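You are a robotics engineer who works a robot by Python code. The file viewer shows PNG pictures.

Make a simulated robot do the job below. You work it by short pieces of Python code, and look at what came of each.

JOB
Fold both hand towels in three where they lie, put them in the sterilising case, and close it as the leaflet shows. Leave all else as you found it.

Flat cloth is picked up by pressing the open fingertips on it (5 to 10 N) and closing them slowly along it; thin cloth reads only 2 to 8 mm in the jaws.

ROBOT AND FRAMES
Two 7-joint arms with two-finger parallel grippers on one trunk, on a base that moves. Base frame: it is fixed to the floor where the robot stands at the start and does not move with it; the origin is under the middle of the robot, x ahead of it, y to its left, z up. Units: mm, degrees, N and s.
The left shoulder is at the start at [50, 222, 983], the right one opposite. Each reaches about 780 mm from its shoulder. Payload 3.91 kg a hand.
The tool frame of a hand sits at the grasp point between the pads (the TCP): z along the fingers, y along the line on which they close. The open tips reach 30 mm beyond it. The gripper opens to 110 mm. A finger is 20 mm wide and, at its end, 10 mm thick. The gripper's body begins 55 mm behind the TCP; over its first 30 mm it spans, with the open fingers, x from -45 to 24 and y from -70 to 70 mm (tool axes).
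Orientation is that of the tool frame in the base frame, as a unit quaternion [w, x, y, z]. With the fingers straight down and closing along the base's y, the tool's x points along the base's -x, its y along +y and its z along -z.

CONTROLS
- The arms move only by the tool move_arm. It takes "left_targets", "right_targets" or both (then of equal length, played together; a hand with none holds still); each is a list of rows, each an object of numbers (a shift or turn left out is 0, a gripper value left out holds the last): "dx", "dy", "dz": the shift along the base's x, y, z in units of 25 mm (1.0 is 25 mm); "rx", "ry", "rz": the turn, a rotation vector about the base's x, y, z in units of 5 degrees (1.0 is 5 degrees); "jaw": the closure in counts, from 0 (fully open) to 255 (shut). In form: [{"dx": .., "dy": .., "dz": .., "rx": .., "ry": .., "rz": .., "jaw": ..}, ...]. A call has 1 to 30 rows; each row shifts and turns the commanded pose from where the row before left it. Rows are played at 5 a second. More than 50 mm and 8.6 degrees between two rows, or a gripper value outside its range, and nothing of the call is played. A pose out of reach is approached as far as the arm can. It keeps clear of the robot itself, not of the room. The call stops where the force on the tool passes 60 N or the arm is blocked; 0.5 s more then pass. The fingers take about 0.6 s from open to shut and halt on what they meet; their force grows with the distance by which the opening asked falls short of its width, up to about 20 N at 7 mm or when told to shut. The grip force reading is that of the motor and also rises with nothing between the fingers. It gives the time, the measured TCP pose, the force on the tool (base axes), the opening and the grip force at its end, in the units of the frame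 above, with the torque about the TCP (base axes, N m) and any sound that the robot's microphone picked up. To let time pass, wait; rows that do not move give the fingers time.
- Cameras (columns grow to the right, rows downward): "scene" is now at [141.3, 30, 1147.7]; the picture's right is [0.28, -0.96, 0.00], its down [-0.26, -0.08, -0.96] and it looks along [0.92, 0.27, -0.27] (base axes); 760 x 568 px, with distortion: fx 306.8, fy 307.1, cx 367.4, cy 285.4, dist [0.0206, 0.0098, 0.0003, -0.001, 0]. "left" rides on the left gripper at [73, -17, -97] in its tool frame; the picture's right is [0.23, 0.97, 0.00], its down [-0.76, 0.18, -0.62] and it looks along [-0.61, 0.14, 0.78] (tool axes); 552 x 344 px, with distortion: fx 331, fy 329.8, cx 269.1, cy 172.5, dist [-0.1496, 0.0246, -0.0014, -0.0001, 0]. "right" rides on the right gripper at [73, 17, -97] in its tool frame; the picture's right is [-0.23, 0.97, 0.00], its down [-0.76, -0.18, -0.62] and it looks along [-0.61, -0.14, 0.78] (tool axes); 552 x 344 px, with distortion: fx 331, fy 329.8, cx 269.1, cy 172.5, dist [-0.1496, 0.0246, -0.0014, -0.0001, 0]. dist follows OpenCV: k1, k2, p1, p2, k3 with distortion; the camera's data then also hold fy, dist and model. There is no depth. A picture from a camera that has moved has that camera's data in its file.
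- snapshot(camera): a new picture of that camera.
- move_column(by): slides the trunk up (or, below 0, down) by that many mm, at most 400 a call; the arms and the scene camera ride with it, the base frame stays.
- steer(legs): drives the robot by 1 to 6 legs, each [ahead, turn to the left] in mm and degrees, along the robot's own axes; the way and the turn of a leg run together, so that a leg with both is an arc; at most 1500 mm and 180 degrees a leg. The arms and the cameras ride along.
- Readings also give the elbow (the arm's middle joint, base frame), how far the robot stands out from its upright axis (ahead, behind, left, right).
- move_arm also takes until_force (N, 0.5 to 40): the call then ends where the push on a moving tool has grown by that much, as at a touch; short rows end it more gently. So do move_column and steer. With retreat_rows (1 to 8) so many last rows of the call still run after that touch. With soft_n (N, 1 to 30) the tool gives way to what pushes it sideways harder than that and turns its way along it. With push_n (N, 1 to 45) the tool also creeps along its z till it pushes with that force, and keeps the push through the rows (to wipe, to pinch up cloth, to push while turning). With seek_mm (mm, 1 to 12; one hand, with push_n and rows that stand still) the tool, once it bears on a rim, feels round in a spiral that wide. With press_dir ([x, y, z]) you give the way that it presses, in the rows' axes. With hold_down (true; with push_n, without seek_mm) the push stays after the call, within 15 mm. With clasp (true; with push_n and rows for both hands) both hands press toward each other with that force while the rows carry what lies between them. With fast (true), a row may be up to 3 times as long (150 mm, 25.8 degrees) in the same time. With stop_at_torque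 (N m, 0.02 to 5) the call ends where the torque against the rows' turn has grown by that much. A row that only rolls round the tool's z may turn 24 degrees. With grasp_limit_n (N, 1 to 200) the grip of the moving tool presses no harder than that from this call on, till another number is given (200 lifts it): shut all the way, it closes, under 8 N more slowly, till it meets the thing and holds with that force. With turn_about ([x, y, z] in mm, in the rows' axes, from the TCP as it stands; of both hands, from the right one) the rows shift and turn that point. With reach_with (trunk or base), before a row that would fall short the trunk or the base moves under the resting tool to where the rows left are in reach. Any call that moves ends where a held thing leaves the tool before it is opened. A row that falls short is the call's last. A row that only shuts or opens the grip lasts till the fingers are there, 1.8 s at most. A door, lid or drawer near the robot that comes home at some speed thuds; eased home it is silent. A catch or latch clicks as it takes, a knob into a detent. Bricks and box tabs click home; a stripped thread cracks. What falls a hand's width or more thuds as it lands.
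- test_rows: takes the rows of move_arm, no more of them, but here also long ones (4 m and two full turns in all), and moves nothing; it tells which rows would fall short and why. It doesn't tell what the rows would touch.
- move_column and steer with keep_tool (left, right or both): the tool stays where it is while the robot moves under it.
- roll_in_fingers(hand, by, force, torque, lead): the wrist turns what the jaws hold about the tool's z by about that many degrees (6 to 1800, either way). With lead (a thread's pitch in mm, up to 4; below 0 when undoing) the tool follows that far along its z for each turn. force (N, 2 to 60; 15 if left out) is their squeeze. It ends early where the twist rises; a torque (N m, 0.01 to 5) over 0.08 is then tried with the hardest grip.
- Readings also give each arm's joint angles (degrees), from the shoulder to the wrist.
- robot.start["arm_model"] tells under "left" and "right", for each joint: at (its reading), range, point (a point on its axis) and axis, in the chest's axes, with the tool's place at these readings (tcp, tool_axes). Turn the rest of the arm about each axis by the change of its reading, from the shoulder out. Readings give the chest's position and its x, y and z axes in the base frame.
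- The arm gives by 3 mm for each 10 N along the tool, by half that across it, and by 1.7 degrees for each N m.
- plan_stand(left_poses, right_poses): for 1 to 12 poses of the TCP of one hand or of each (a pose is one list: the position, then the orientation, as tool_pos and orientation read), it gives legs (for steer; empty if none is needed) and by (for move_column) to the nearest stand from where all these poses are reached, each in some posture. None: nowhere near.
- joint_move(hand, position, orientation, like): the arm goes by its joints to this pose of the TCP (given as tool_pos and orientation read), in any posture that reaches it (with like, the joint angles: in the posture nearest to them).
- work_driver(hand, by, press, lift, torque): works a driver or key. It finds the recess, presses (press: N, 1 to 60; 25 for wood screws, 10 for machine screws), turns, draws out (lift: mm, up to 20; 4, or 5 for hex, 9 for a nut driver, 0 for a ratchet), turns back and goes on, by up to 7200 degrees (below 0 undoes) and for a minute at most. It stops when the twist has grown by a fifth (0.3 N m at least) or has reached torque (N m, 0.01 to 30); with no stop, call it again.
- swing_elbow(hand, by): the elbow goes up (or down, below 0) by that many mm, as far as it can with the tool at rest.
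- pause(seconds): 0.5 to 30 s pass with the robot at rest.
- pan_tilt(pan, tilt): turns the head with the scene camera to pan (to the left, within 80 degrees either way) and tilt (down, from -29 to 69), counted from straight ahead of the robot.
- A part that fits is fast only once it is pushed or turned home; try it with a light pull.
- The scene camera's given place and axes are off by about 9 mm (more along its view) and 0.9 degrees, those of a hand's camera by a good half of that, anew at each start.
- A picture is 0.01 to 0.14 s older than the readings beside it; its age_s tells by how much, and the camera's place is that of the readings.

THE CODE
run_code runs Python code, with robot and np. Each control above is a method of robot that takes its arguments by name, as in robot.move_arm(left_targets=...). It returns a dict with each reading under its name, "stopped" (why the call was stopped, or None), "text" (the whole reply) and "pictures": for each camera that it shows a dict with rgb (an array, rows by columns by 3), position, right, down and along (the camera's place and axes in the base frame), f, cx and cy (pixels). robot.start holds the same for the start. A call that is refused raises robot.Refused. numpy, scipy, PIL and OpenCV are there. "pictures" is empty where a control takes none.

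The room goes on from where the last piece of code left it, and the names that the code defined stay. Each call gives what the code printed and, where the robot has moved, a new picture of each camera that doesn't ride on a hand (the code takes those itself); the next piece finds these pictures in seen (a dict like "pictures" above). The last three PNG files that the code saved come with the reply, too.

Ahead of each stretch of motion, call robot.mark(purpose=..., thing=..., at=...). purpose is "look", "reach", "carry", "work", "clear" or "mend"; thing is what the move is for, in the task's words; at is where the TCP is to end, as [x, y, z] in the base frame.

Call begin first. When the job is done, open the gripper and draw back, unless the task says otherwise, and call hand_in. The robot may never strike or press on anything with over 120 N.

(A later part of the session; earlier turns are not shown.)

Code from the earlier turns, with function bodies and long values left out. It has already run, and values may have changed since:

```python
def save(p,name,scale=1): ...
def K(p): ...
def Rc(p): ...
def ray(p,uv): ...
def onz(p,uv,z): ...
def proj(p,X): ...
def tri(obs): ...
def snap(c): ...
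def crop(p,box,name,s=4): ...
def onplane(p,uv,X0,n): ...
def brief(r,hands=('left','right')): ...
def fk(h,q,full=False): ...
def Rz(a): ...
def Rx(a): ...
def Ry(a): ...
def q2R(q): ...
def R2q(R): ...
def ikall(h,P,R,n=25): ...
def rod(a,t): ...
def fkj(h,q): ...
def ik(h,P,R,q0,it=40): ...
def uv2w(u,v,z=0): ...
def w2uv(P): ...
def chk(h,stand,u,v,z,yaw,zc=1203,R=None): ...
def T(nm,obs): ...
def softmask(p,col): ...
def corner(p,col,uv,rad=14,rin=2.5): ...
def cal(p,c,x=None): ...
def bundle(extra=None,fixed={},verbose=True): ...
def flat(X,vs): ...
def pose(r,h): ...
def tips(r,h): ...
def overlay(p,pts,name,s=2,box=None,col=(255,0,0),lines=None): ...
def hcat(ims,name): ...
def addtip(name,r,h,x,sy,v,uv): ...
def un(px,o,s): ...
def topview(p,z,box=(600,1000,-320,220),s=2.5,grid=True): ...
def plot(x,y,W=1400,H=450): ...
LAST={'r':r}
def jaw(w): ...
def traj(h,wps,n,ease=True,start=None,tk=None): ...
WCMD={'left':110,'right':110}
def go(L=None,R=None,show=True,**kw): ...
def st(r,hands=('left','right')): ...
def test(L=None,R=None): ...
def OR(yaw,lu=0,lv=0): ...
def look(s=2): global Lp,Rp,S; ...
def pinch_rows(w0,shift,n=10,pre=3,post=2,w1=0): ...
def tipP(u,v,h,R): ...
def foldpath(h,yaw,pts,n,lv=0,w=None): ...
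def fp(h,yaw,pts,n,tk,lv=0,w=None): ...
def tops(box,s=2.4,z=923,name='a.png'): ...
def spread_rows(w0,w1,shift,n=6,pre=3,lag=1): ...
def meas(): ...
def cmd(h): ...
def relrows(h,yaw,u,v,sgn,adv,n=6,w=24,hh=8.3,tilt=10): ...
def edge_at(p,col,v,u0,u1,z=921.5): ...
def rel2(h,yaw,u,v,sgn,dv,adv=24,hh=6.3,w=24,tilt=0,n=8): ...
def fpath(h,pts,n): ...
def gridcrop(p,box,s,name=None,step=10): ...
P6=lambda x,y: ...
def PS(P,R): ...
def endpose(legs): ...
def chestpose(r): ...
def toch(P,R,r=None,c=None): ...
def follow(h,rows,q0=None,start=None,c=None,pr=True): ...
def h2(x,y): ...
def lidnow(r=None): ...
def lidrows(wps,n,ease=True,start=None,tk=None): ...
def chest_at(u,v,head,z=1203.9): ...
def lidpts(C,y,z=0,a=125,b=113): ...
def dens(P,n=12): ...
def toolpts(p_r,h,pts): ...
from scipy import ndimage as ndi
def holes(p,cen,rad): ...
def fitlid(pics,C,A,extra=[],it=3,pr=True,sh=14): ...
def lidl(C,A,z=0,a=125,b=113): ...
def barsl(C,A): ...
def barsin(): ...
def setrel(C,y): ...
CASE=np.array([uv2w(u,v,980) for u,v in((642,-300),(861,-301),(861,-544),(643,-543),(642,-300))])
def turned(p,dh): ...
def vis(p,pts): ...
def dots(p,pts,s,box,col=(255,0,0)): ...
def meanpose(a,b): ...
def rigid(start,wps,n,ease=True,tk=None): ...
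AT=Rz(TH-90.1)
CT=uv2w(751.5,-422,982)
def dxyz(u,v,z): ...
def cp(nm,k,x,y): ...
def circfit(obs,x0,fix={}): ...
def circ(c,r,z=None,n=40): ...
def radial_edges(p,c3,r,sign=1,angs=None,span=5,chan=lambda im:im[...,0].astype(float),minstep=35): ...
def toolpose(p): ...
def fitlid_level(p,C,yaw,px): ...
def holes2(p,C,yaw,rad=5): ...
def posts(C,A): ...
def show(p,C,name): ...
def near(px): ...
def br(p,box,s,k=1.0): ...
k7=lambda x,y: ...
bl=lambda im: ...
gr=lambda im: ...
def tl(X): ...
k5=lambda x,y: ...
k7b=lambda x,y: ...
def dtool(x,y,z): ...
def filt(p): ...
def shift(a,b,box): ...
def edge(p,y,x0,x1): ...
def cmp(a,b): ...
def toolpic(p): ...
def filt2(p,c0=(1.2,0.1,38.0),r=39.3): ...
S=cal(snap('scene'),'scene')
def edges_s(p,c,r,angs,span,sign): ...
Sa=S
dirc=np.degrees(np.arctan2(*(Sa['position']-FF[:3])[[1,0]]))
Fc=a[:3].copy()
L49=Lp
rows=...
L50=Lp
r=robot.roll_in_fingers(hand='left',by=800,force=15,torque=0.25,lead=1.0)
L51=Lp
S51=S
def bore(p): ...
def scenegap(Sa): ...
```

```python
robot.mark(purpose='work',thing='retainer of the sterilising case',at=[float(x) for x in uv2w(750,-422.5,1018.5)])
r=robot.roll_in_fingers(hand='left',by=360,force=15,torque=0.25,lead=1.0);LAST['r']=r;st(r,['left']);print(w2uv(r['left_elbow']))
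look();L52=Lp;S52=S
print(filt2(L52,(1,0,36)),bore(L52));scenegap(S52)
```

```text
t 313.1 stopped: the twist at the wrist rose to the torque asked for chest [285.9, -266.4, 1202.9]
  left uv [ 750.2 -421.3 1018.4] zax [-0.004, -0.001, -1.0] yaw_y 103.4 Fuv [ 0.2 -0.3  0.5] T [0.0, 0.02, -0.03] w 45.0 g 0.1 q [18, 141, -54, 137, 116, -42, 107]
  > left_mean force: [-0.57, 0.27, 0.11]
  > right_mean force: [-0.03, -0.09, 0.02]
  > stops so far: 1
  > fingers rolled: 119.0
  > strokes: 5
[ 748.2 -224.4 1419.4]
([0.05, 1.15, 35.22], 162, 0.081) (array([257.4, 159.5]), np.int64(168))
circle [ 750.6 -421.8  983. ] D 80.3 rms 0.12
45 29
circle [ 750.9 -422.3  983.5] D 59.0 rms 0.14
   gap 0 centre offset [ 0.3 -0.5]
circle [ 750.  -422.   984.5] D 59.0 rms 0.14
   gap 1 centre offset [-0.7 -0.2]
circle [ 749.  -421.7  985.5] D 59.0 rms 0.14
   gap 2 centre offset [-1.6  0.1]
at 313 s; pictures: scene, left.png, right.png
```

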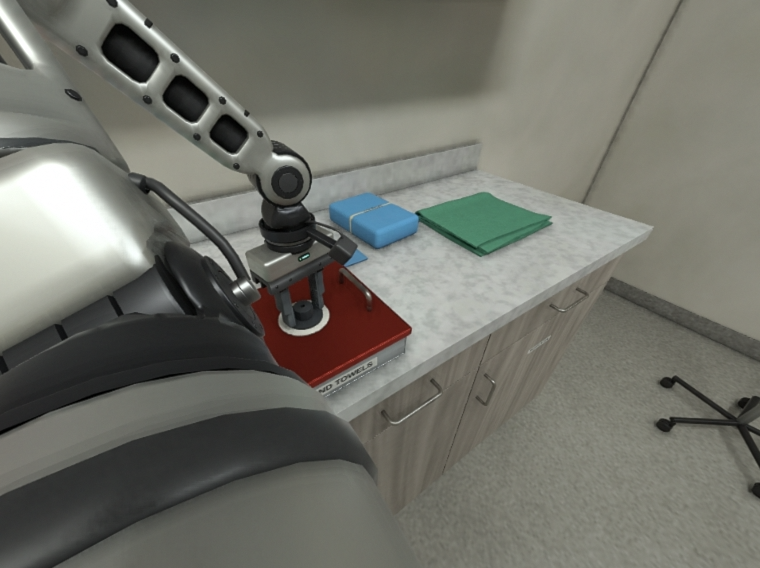

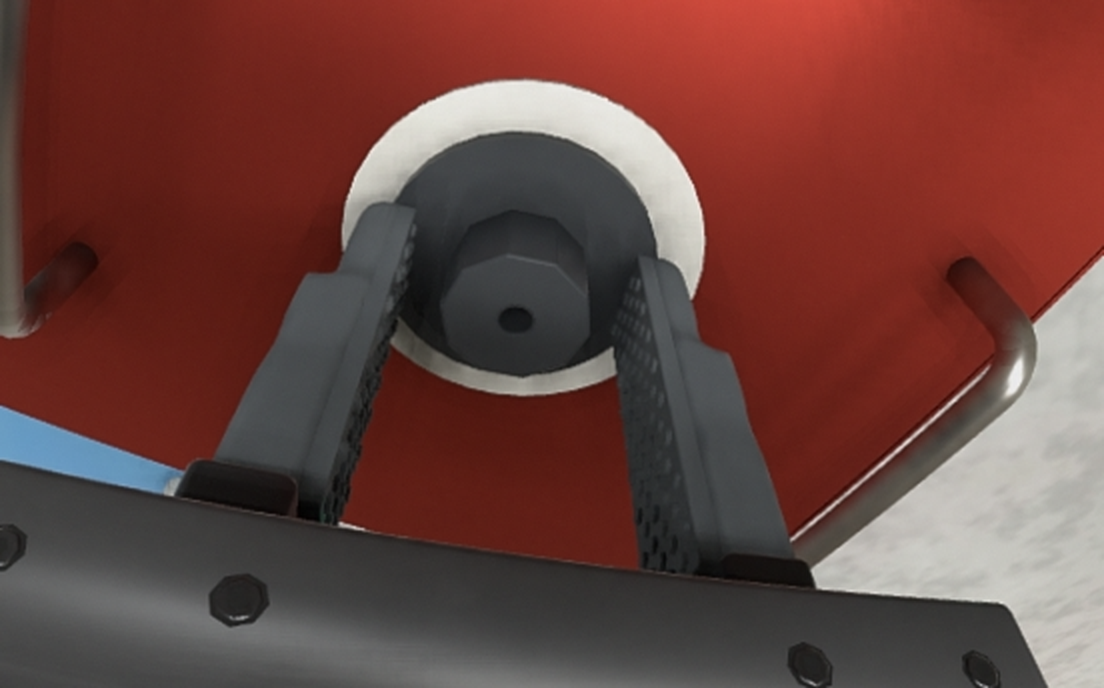

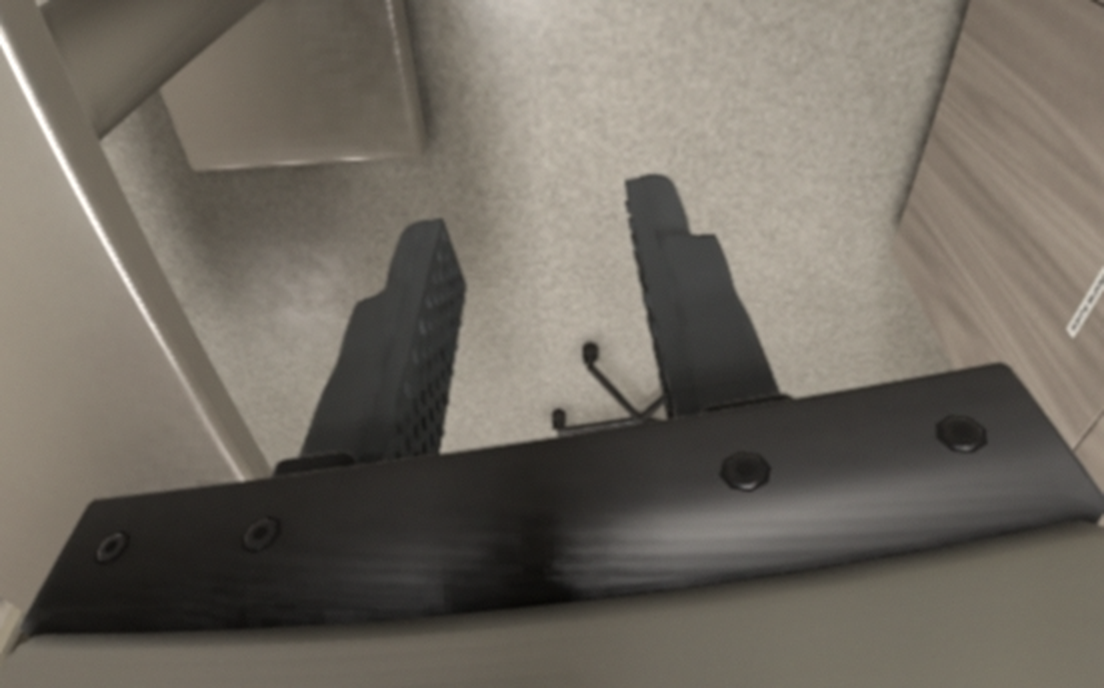

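```python
P,R=pose(LAST['r'],'left');WCMD['left']=45
PE=uv2w(590,-590,1120)
L=traj('left',[(P+uv2w(-1,-1,40),R,60),(uv2w(705,-470,1102),OR(10),85),(PE,OR(10),90)],13,start=(P,R))
test(L)
robot.mark(purpose='clear',thing='retainer of the sterilising case',at=[float(x) for x in PE])
go(L);print(w2uv(LAST['r']['left_elbow']))
look();S53,L53=S,Lp
br(S53,(215,225,435,405),6,1.2).save('a.png')
```

```text
every row is in reach
t 316.3 stopped: None chest [285.8, -266.4, 1202.4]
  left uv [ 590.1 -592.  1120.2] zax [0.004, 0.001, -1.0] yaw_y 100.3 Fuv [0.4 0.9 0.7] T [0.01, -0.05, -0.03] w 90.0 g 0.1 q [-20, 134, 23, 117, 127, -70, 139]
  > left joints allow a turn about the tool's z of: [320.0, -40.0]
  > stops so far: 1
[ 747.3 -368.9 1398.4]
at 316 s; pictures: scene, left.png, right.png, a.png
```

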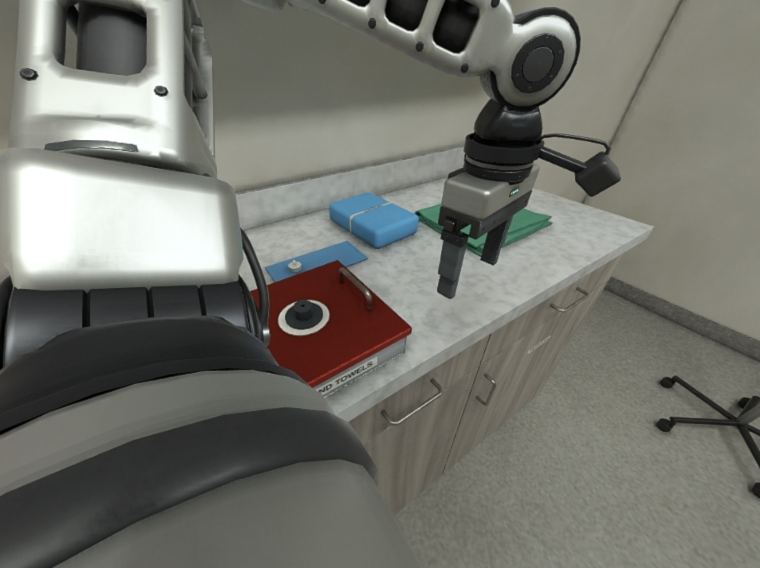

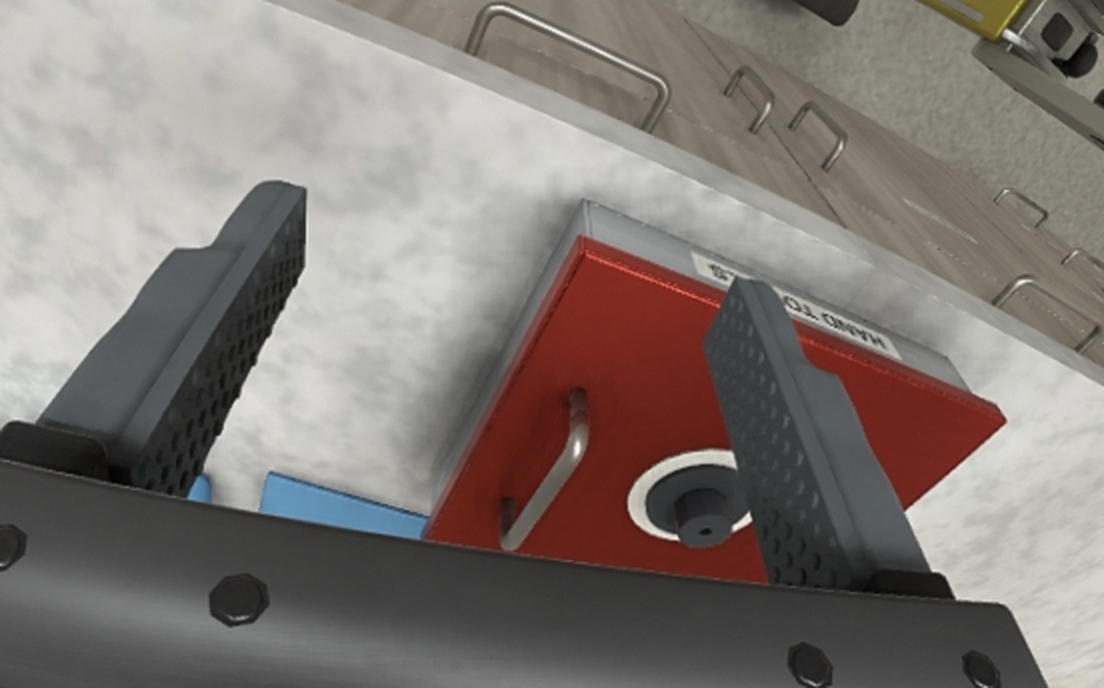

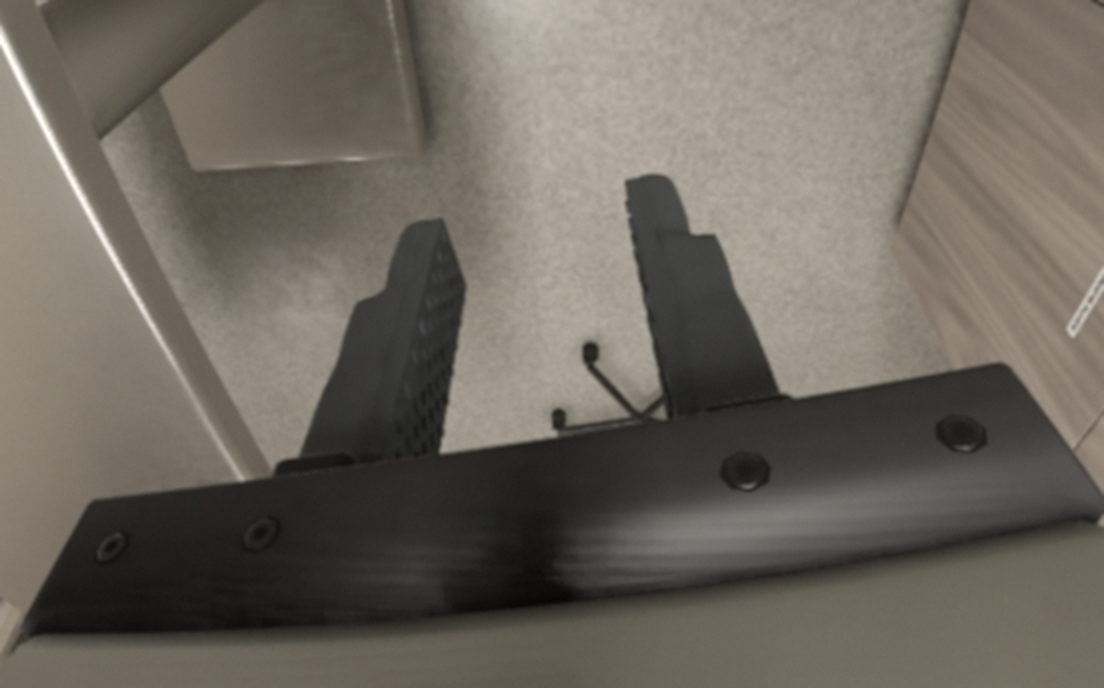

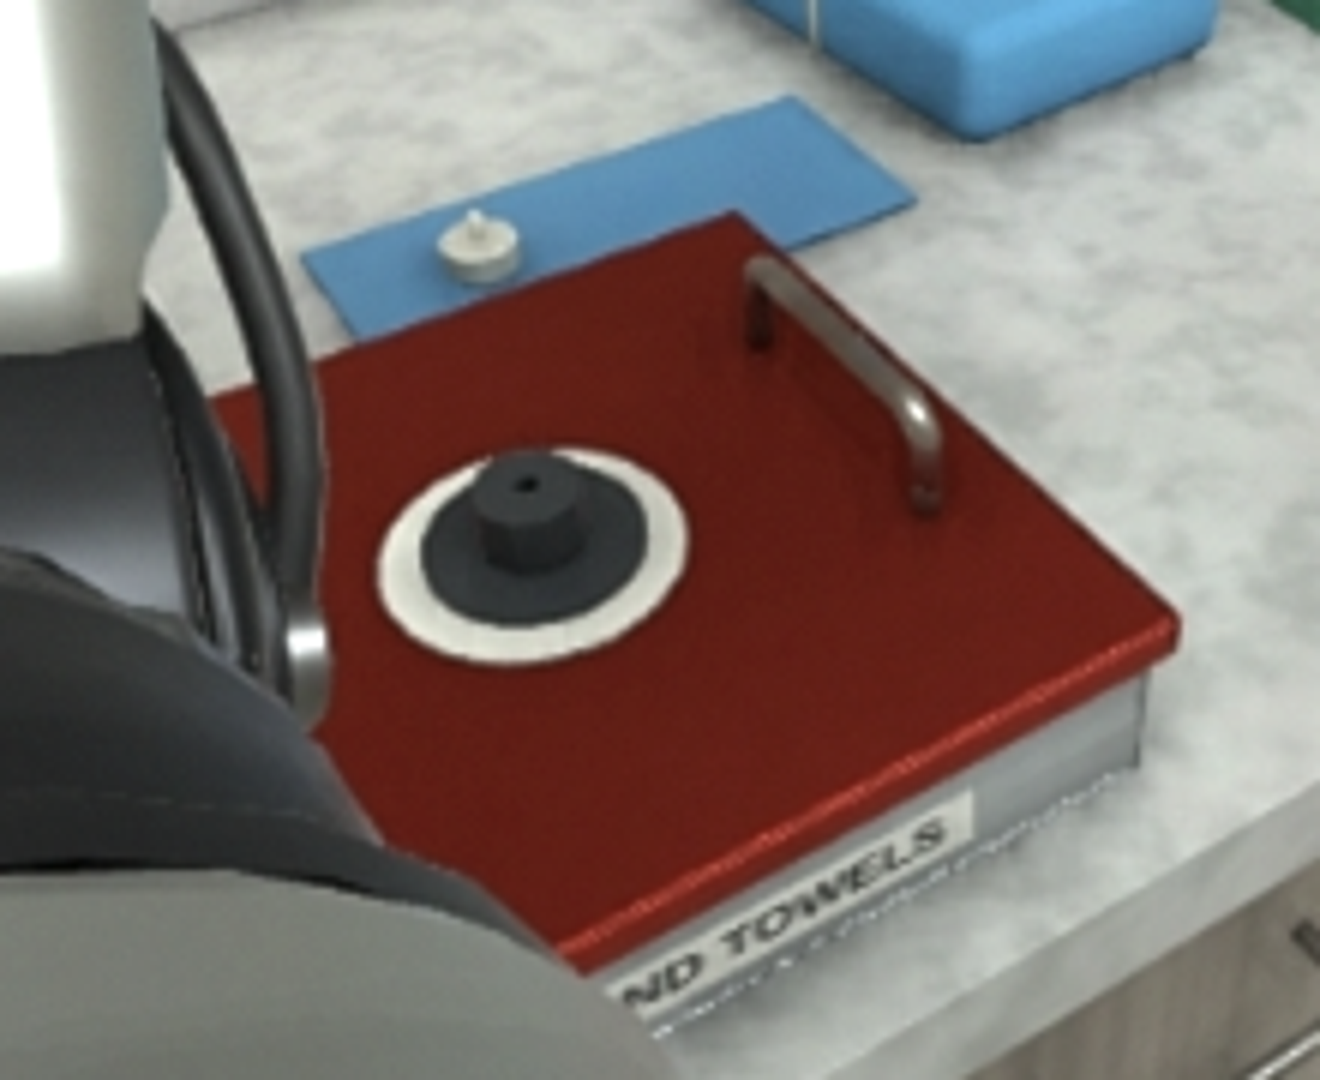

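```python
scenegap(S53)
print('lid corners',[w2uv(onz(L53,[h2(*q)],982)[0]) for q in((583,250),(1006,420))],[w2uv(onz(S53,[(215+x/6-.5,225+y/6-.5)],982)[0]) for x,y in((737,210),(1180,617))])
print('case foot',[w2uv(onz(L53,[h2(*q)],920.5)[0]) for q in((586,199),(947,357))])
overlay(L53,None,'a.png',3,(190,80,530,300),lines=[lidl(CT,AT),dens(CASE-[0,0,59.5])])
```

```text
circle [ 750.8 -421.9  983. ] D 80.4 rms 0.12
45 31
circle [ 750.8 -422.5  983.5] D 59.0 rms 0.11
   gap 0 centre offset [ 0.  -0.7]
circle [ 749.9 -422.2  984.5] D 59.0 rms 0.11
   gap 1 centre offset [-0.9 -0.4]
circle [ 748.9 -421.9  985.5] D 59.0 rms 0.12
   gap 2 centre offset [-1.8 -0.1]
lid corners [array([ 636.8, -550.3,  982. ]), array([ 635.5, -300.9,  982. ])] [array([ 865. , -548.2,  982. ]), array([ 636.2, -548.5,  982. ])]
case foot [array([ 642.7, -543. ,  920.5]), array([ 643.8, -299.9,  920.5])]
at 316 s; pictures: a.png
```

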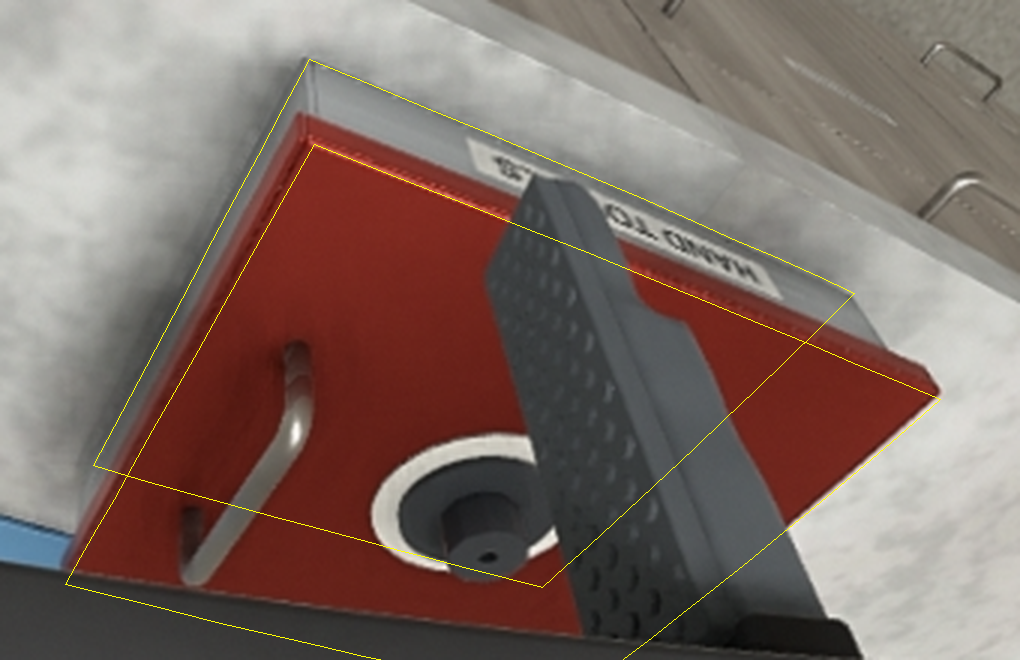

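Request:
hand_in()

```text
Handed in.
```

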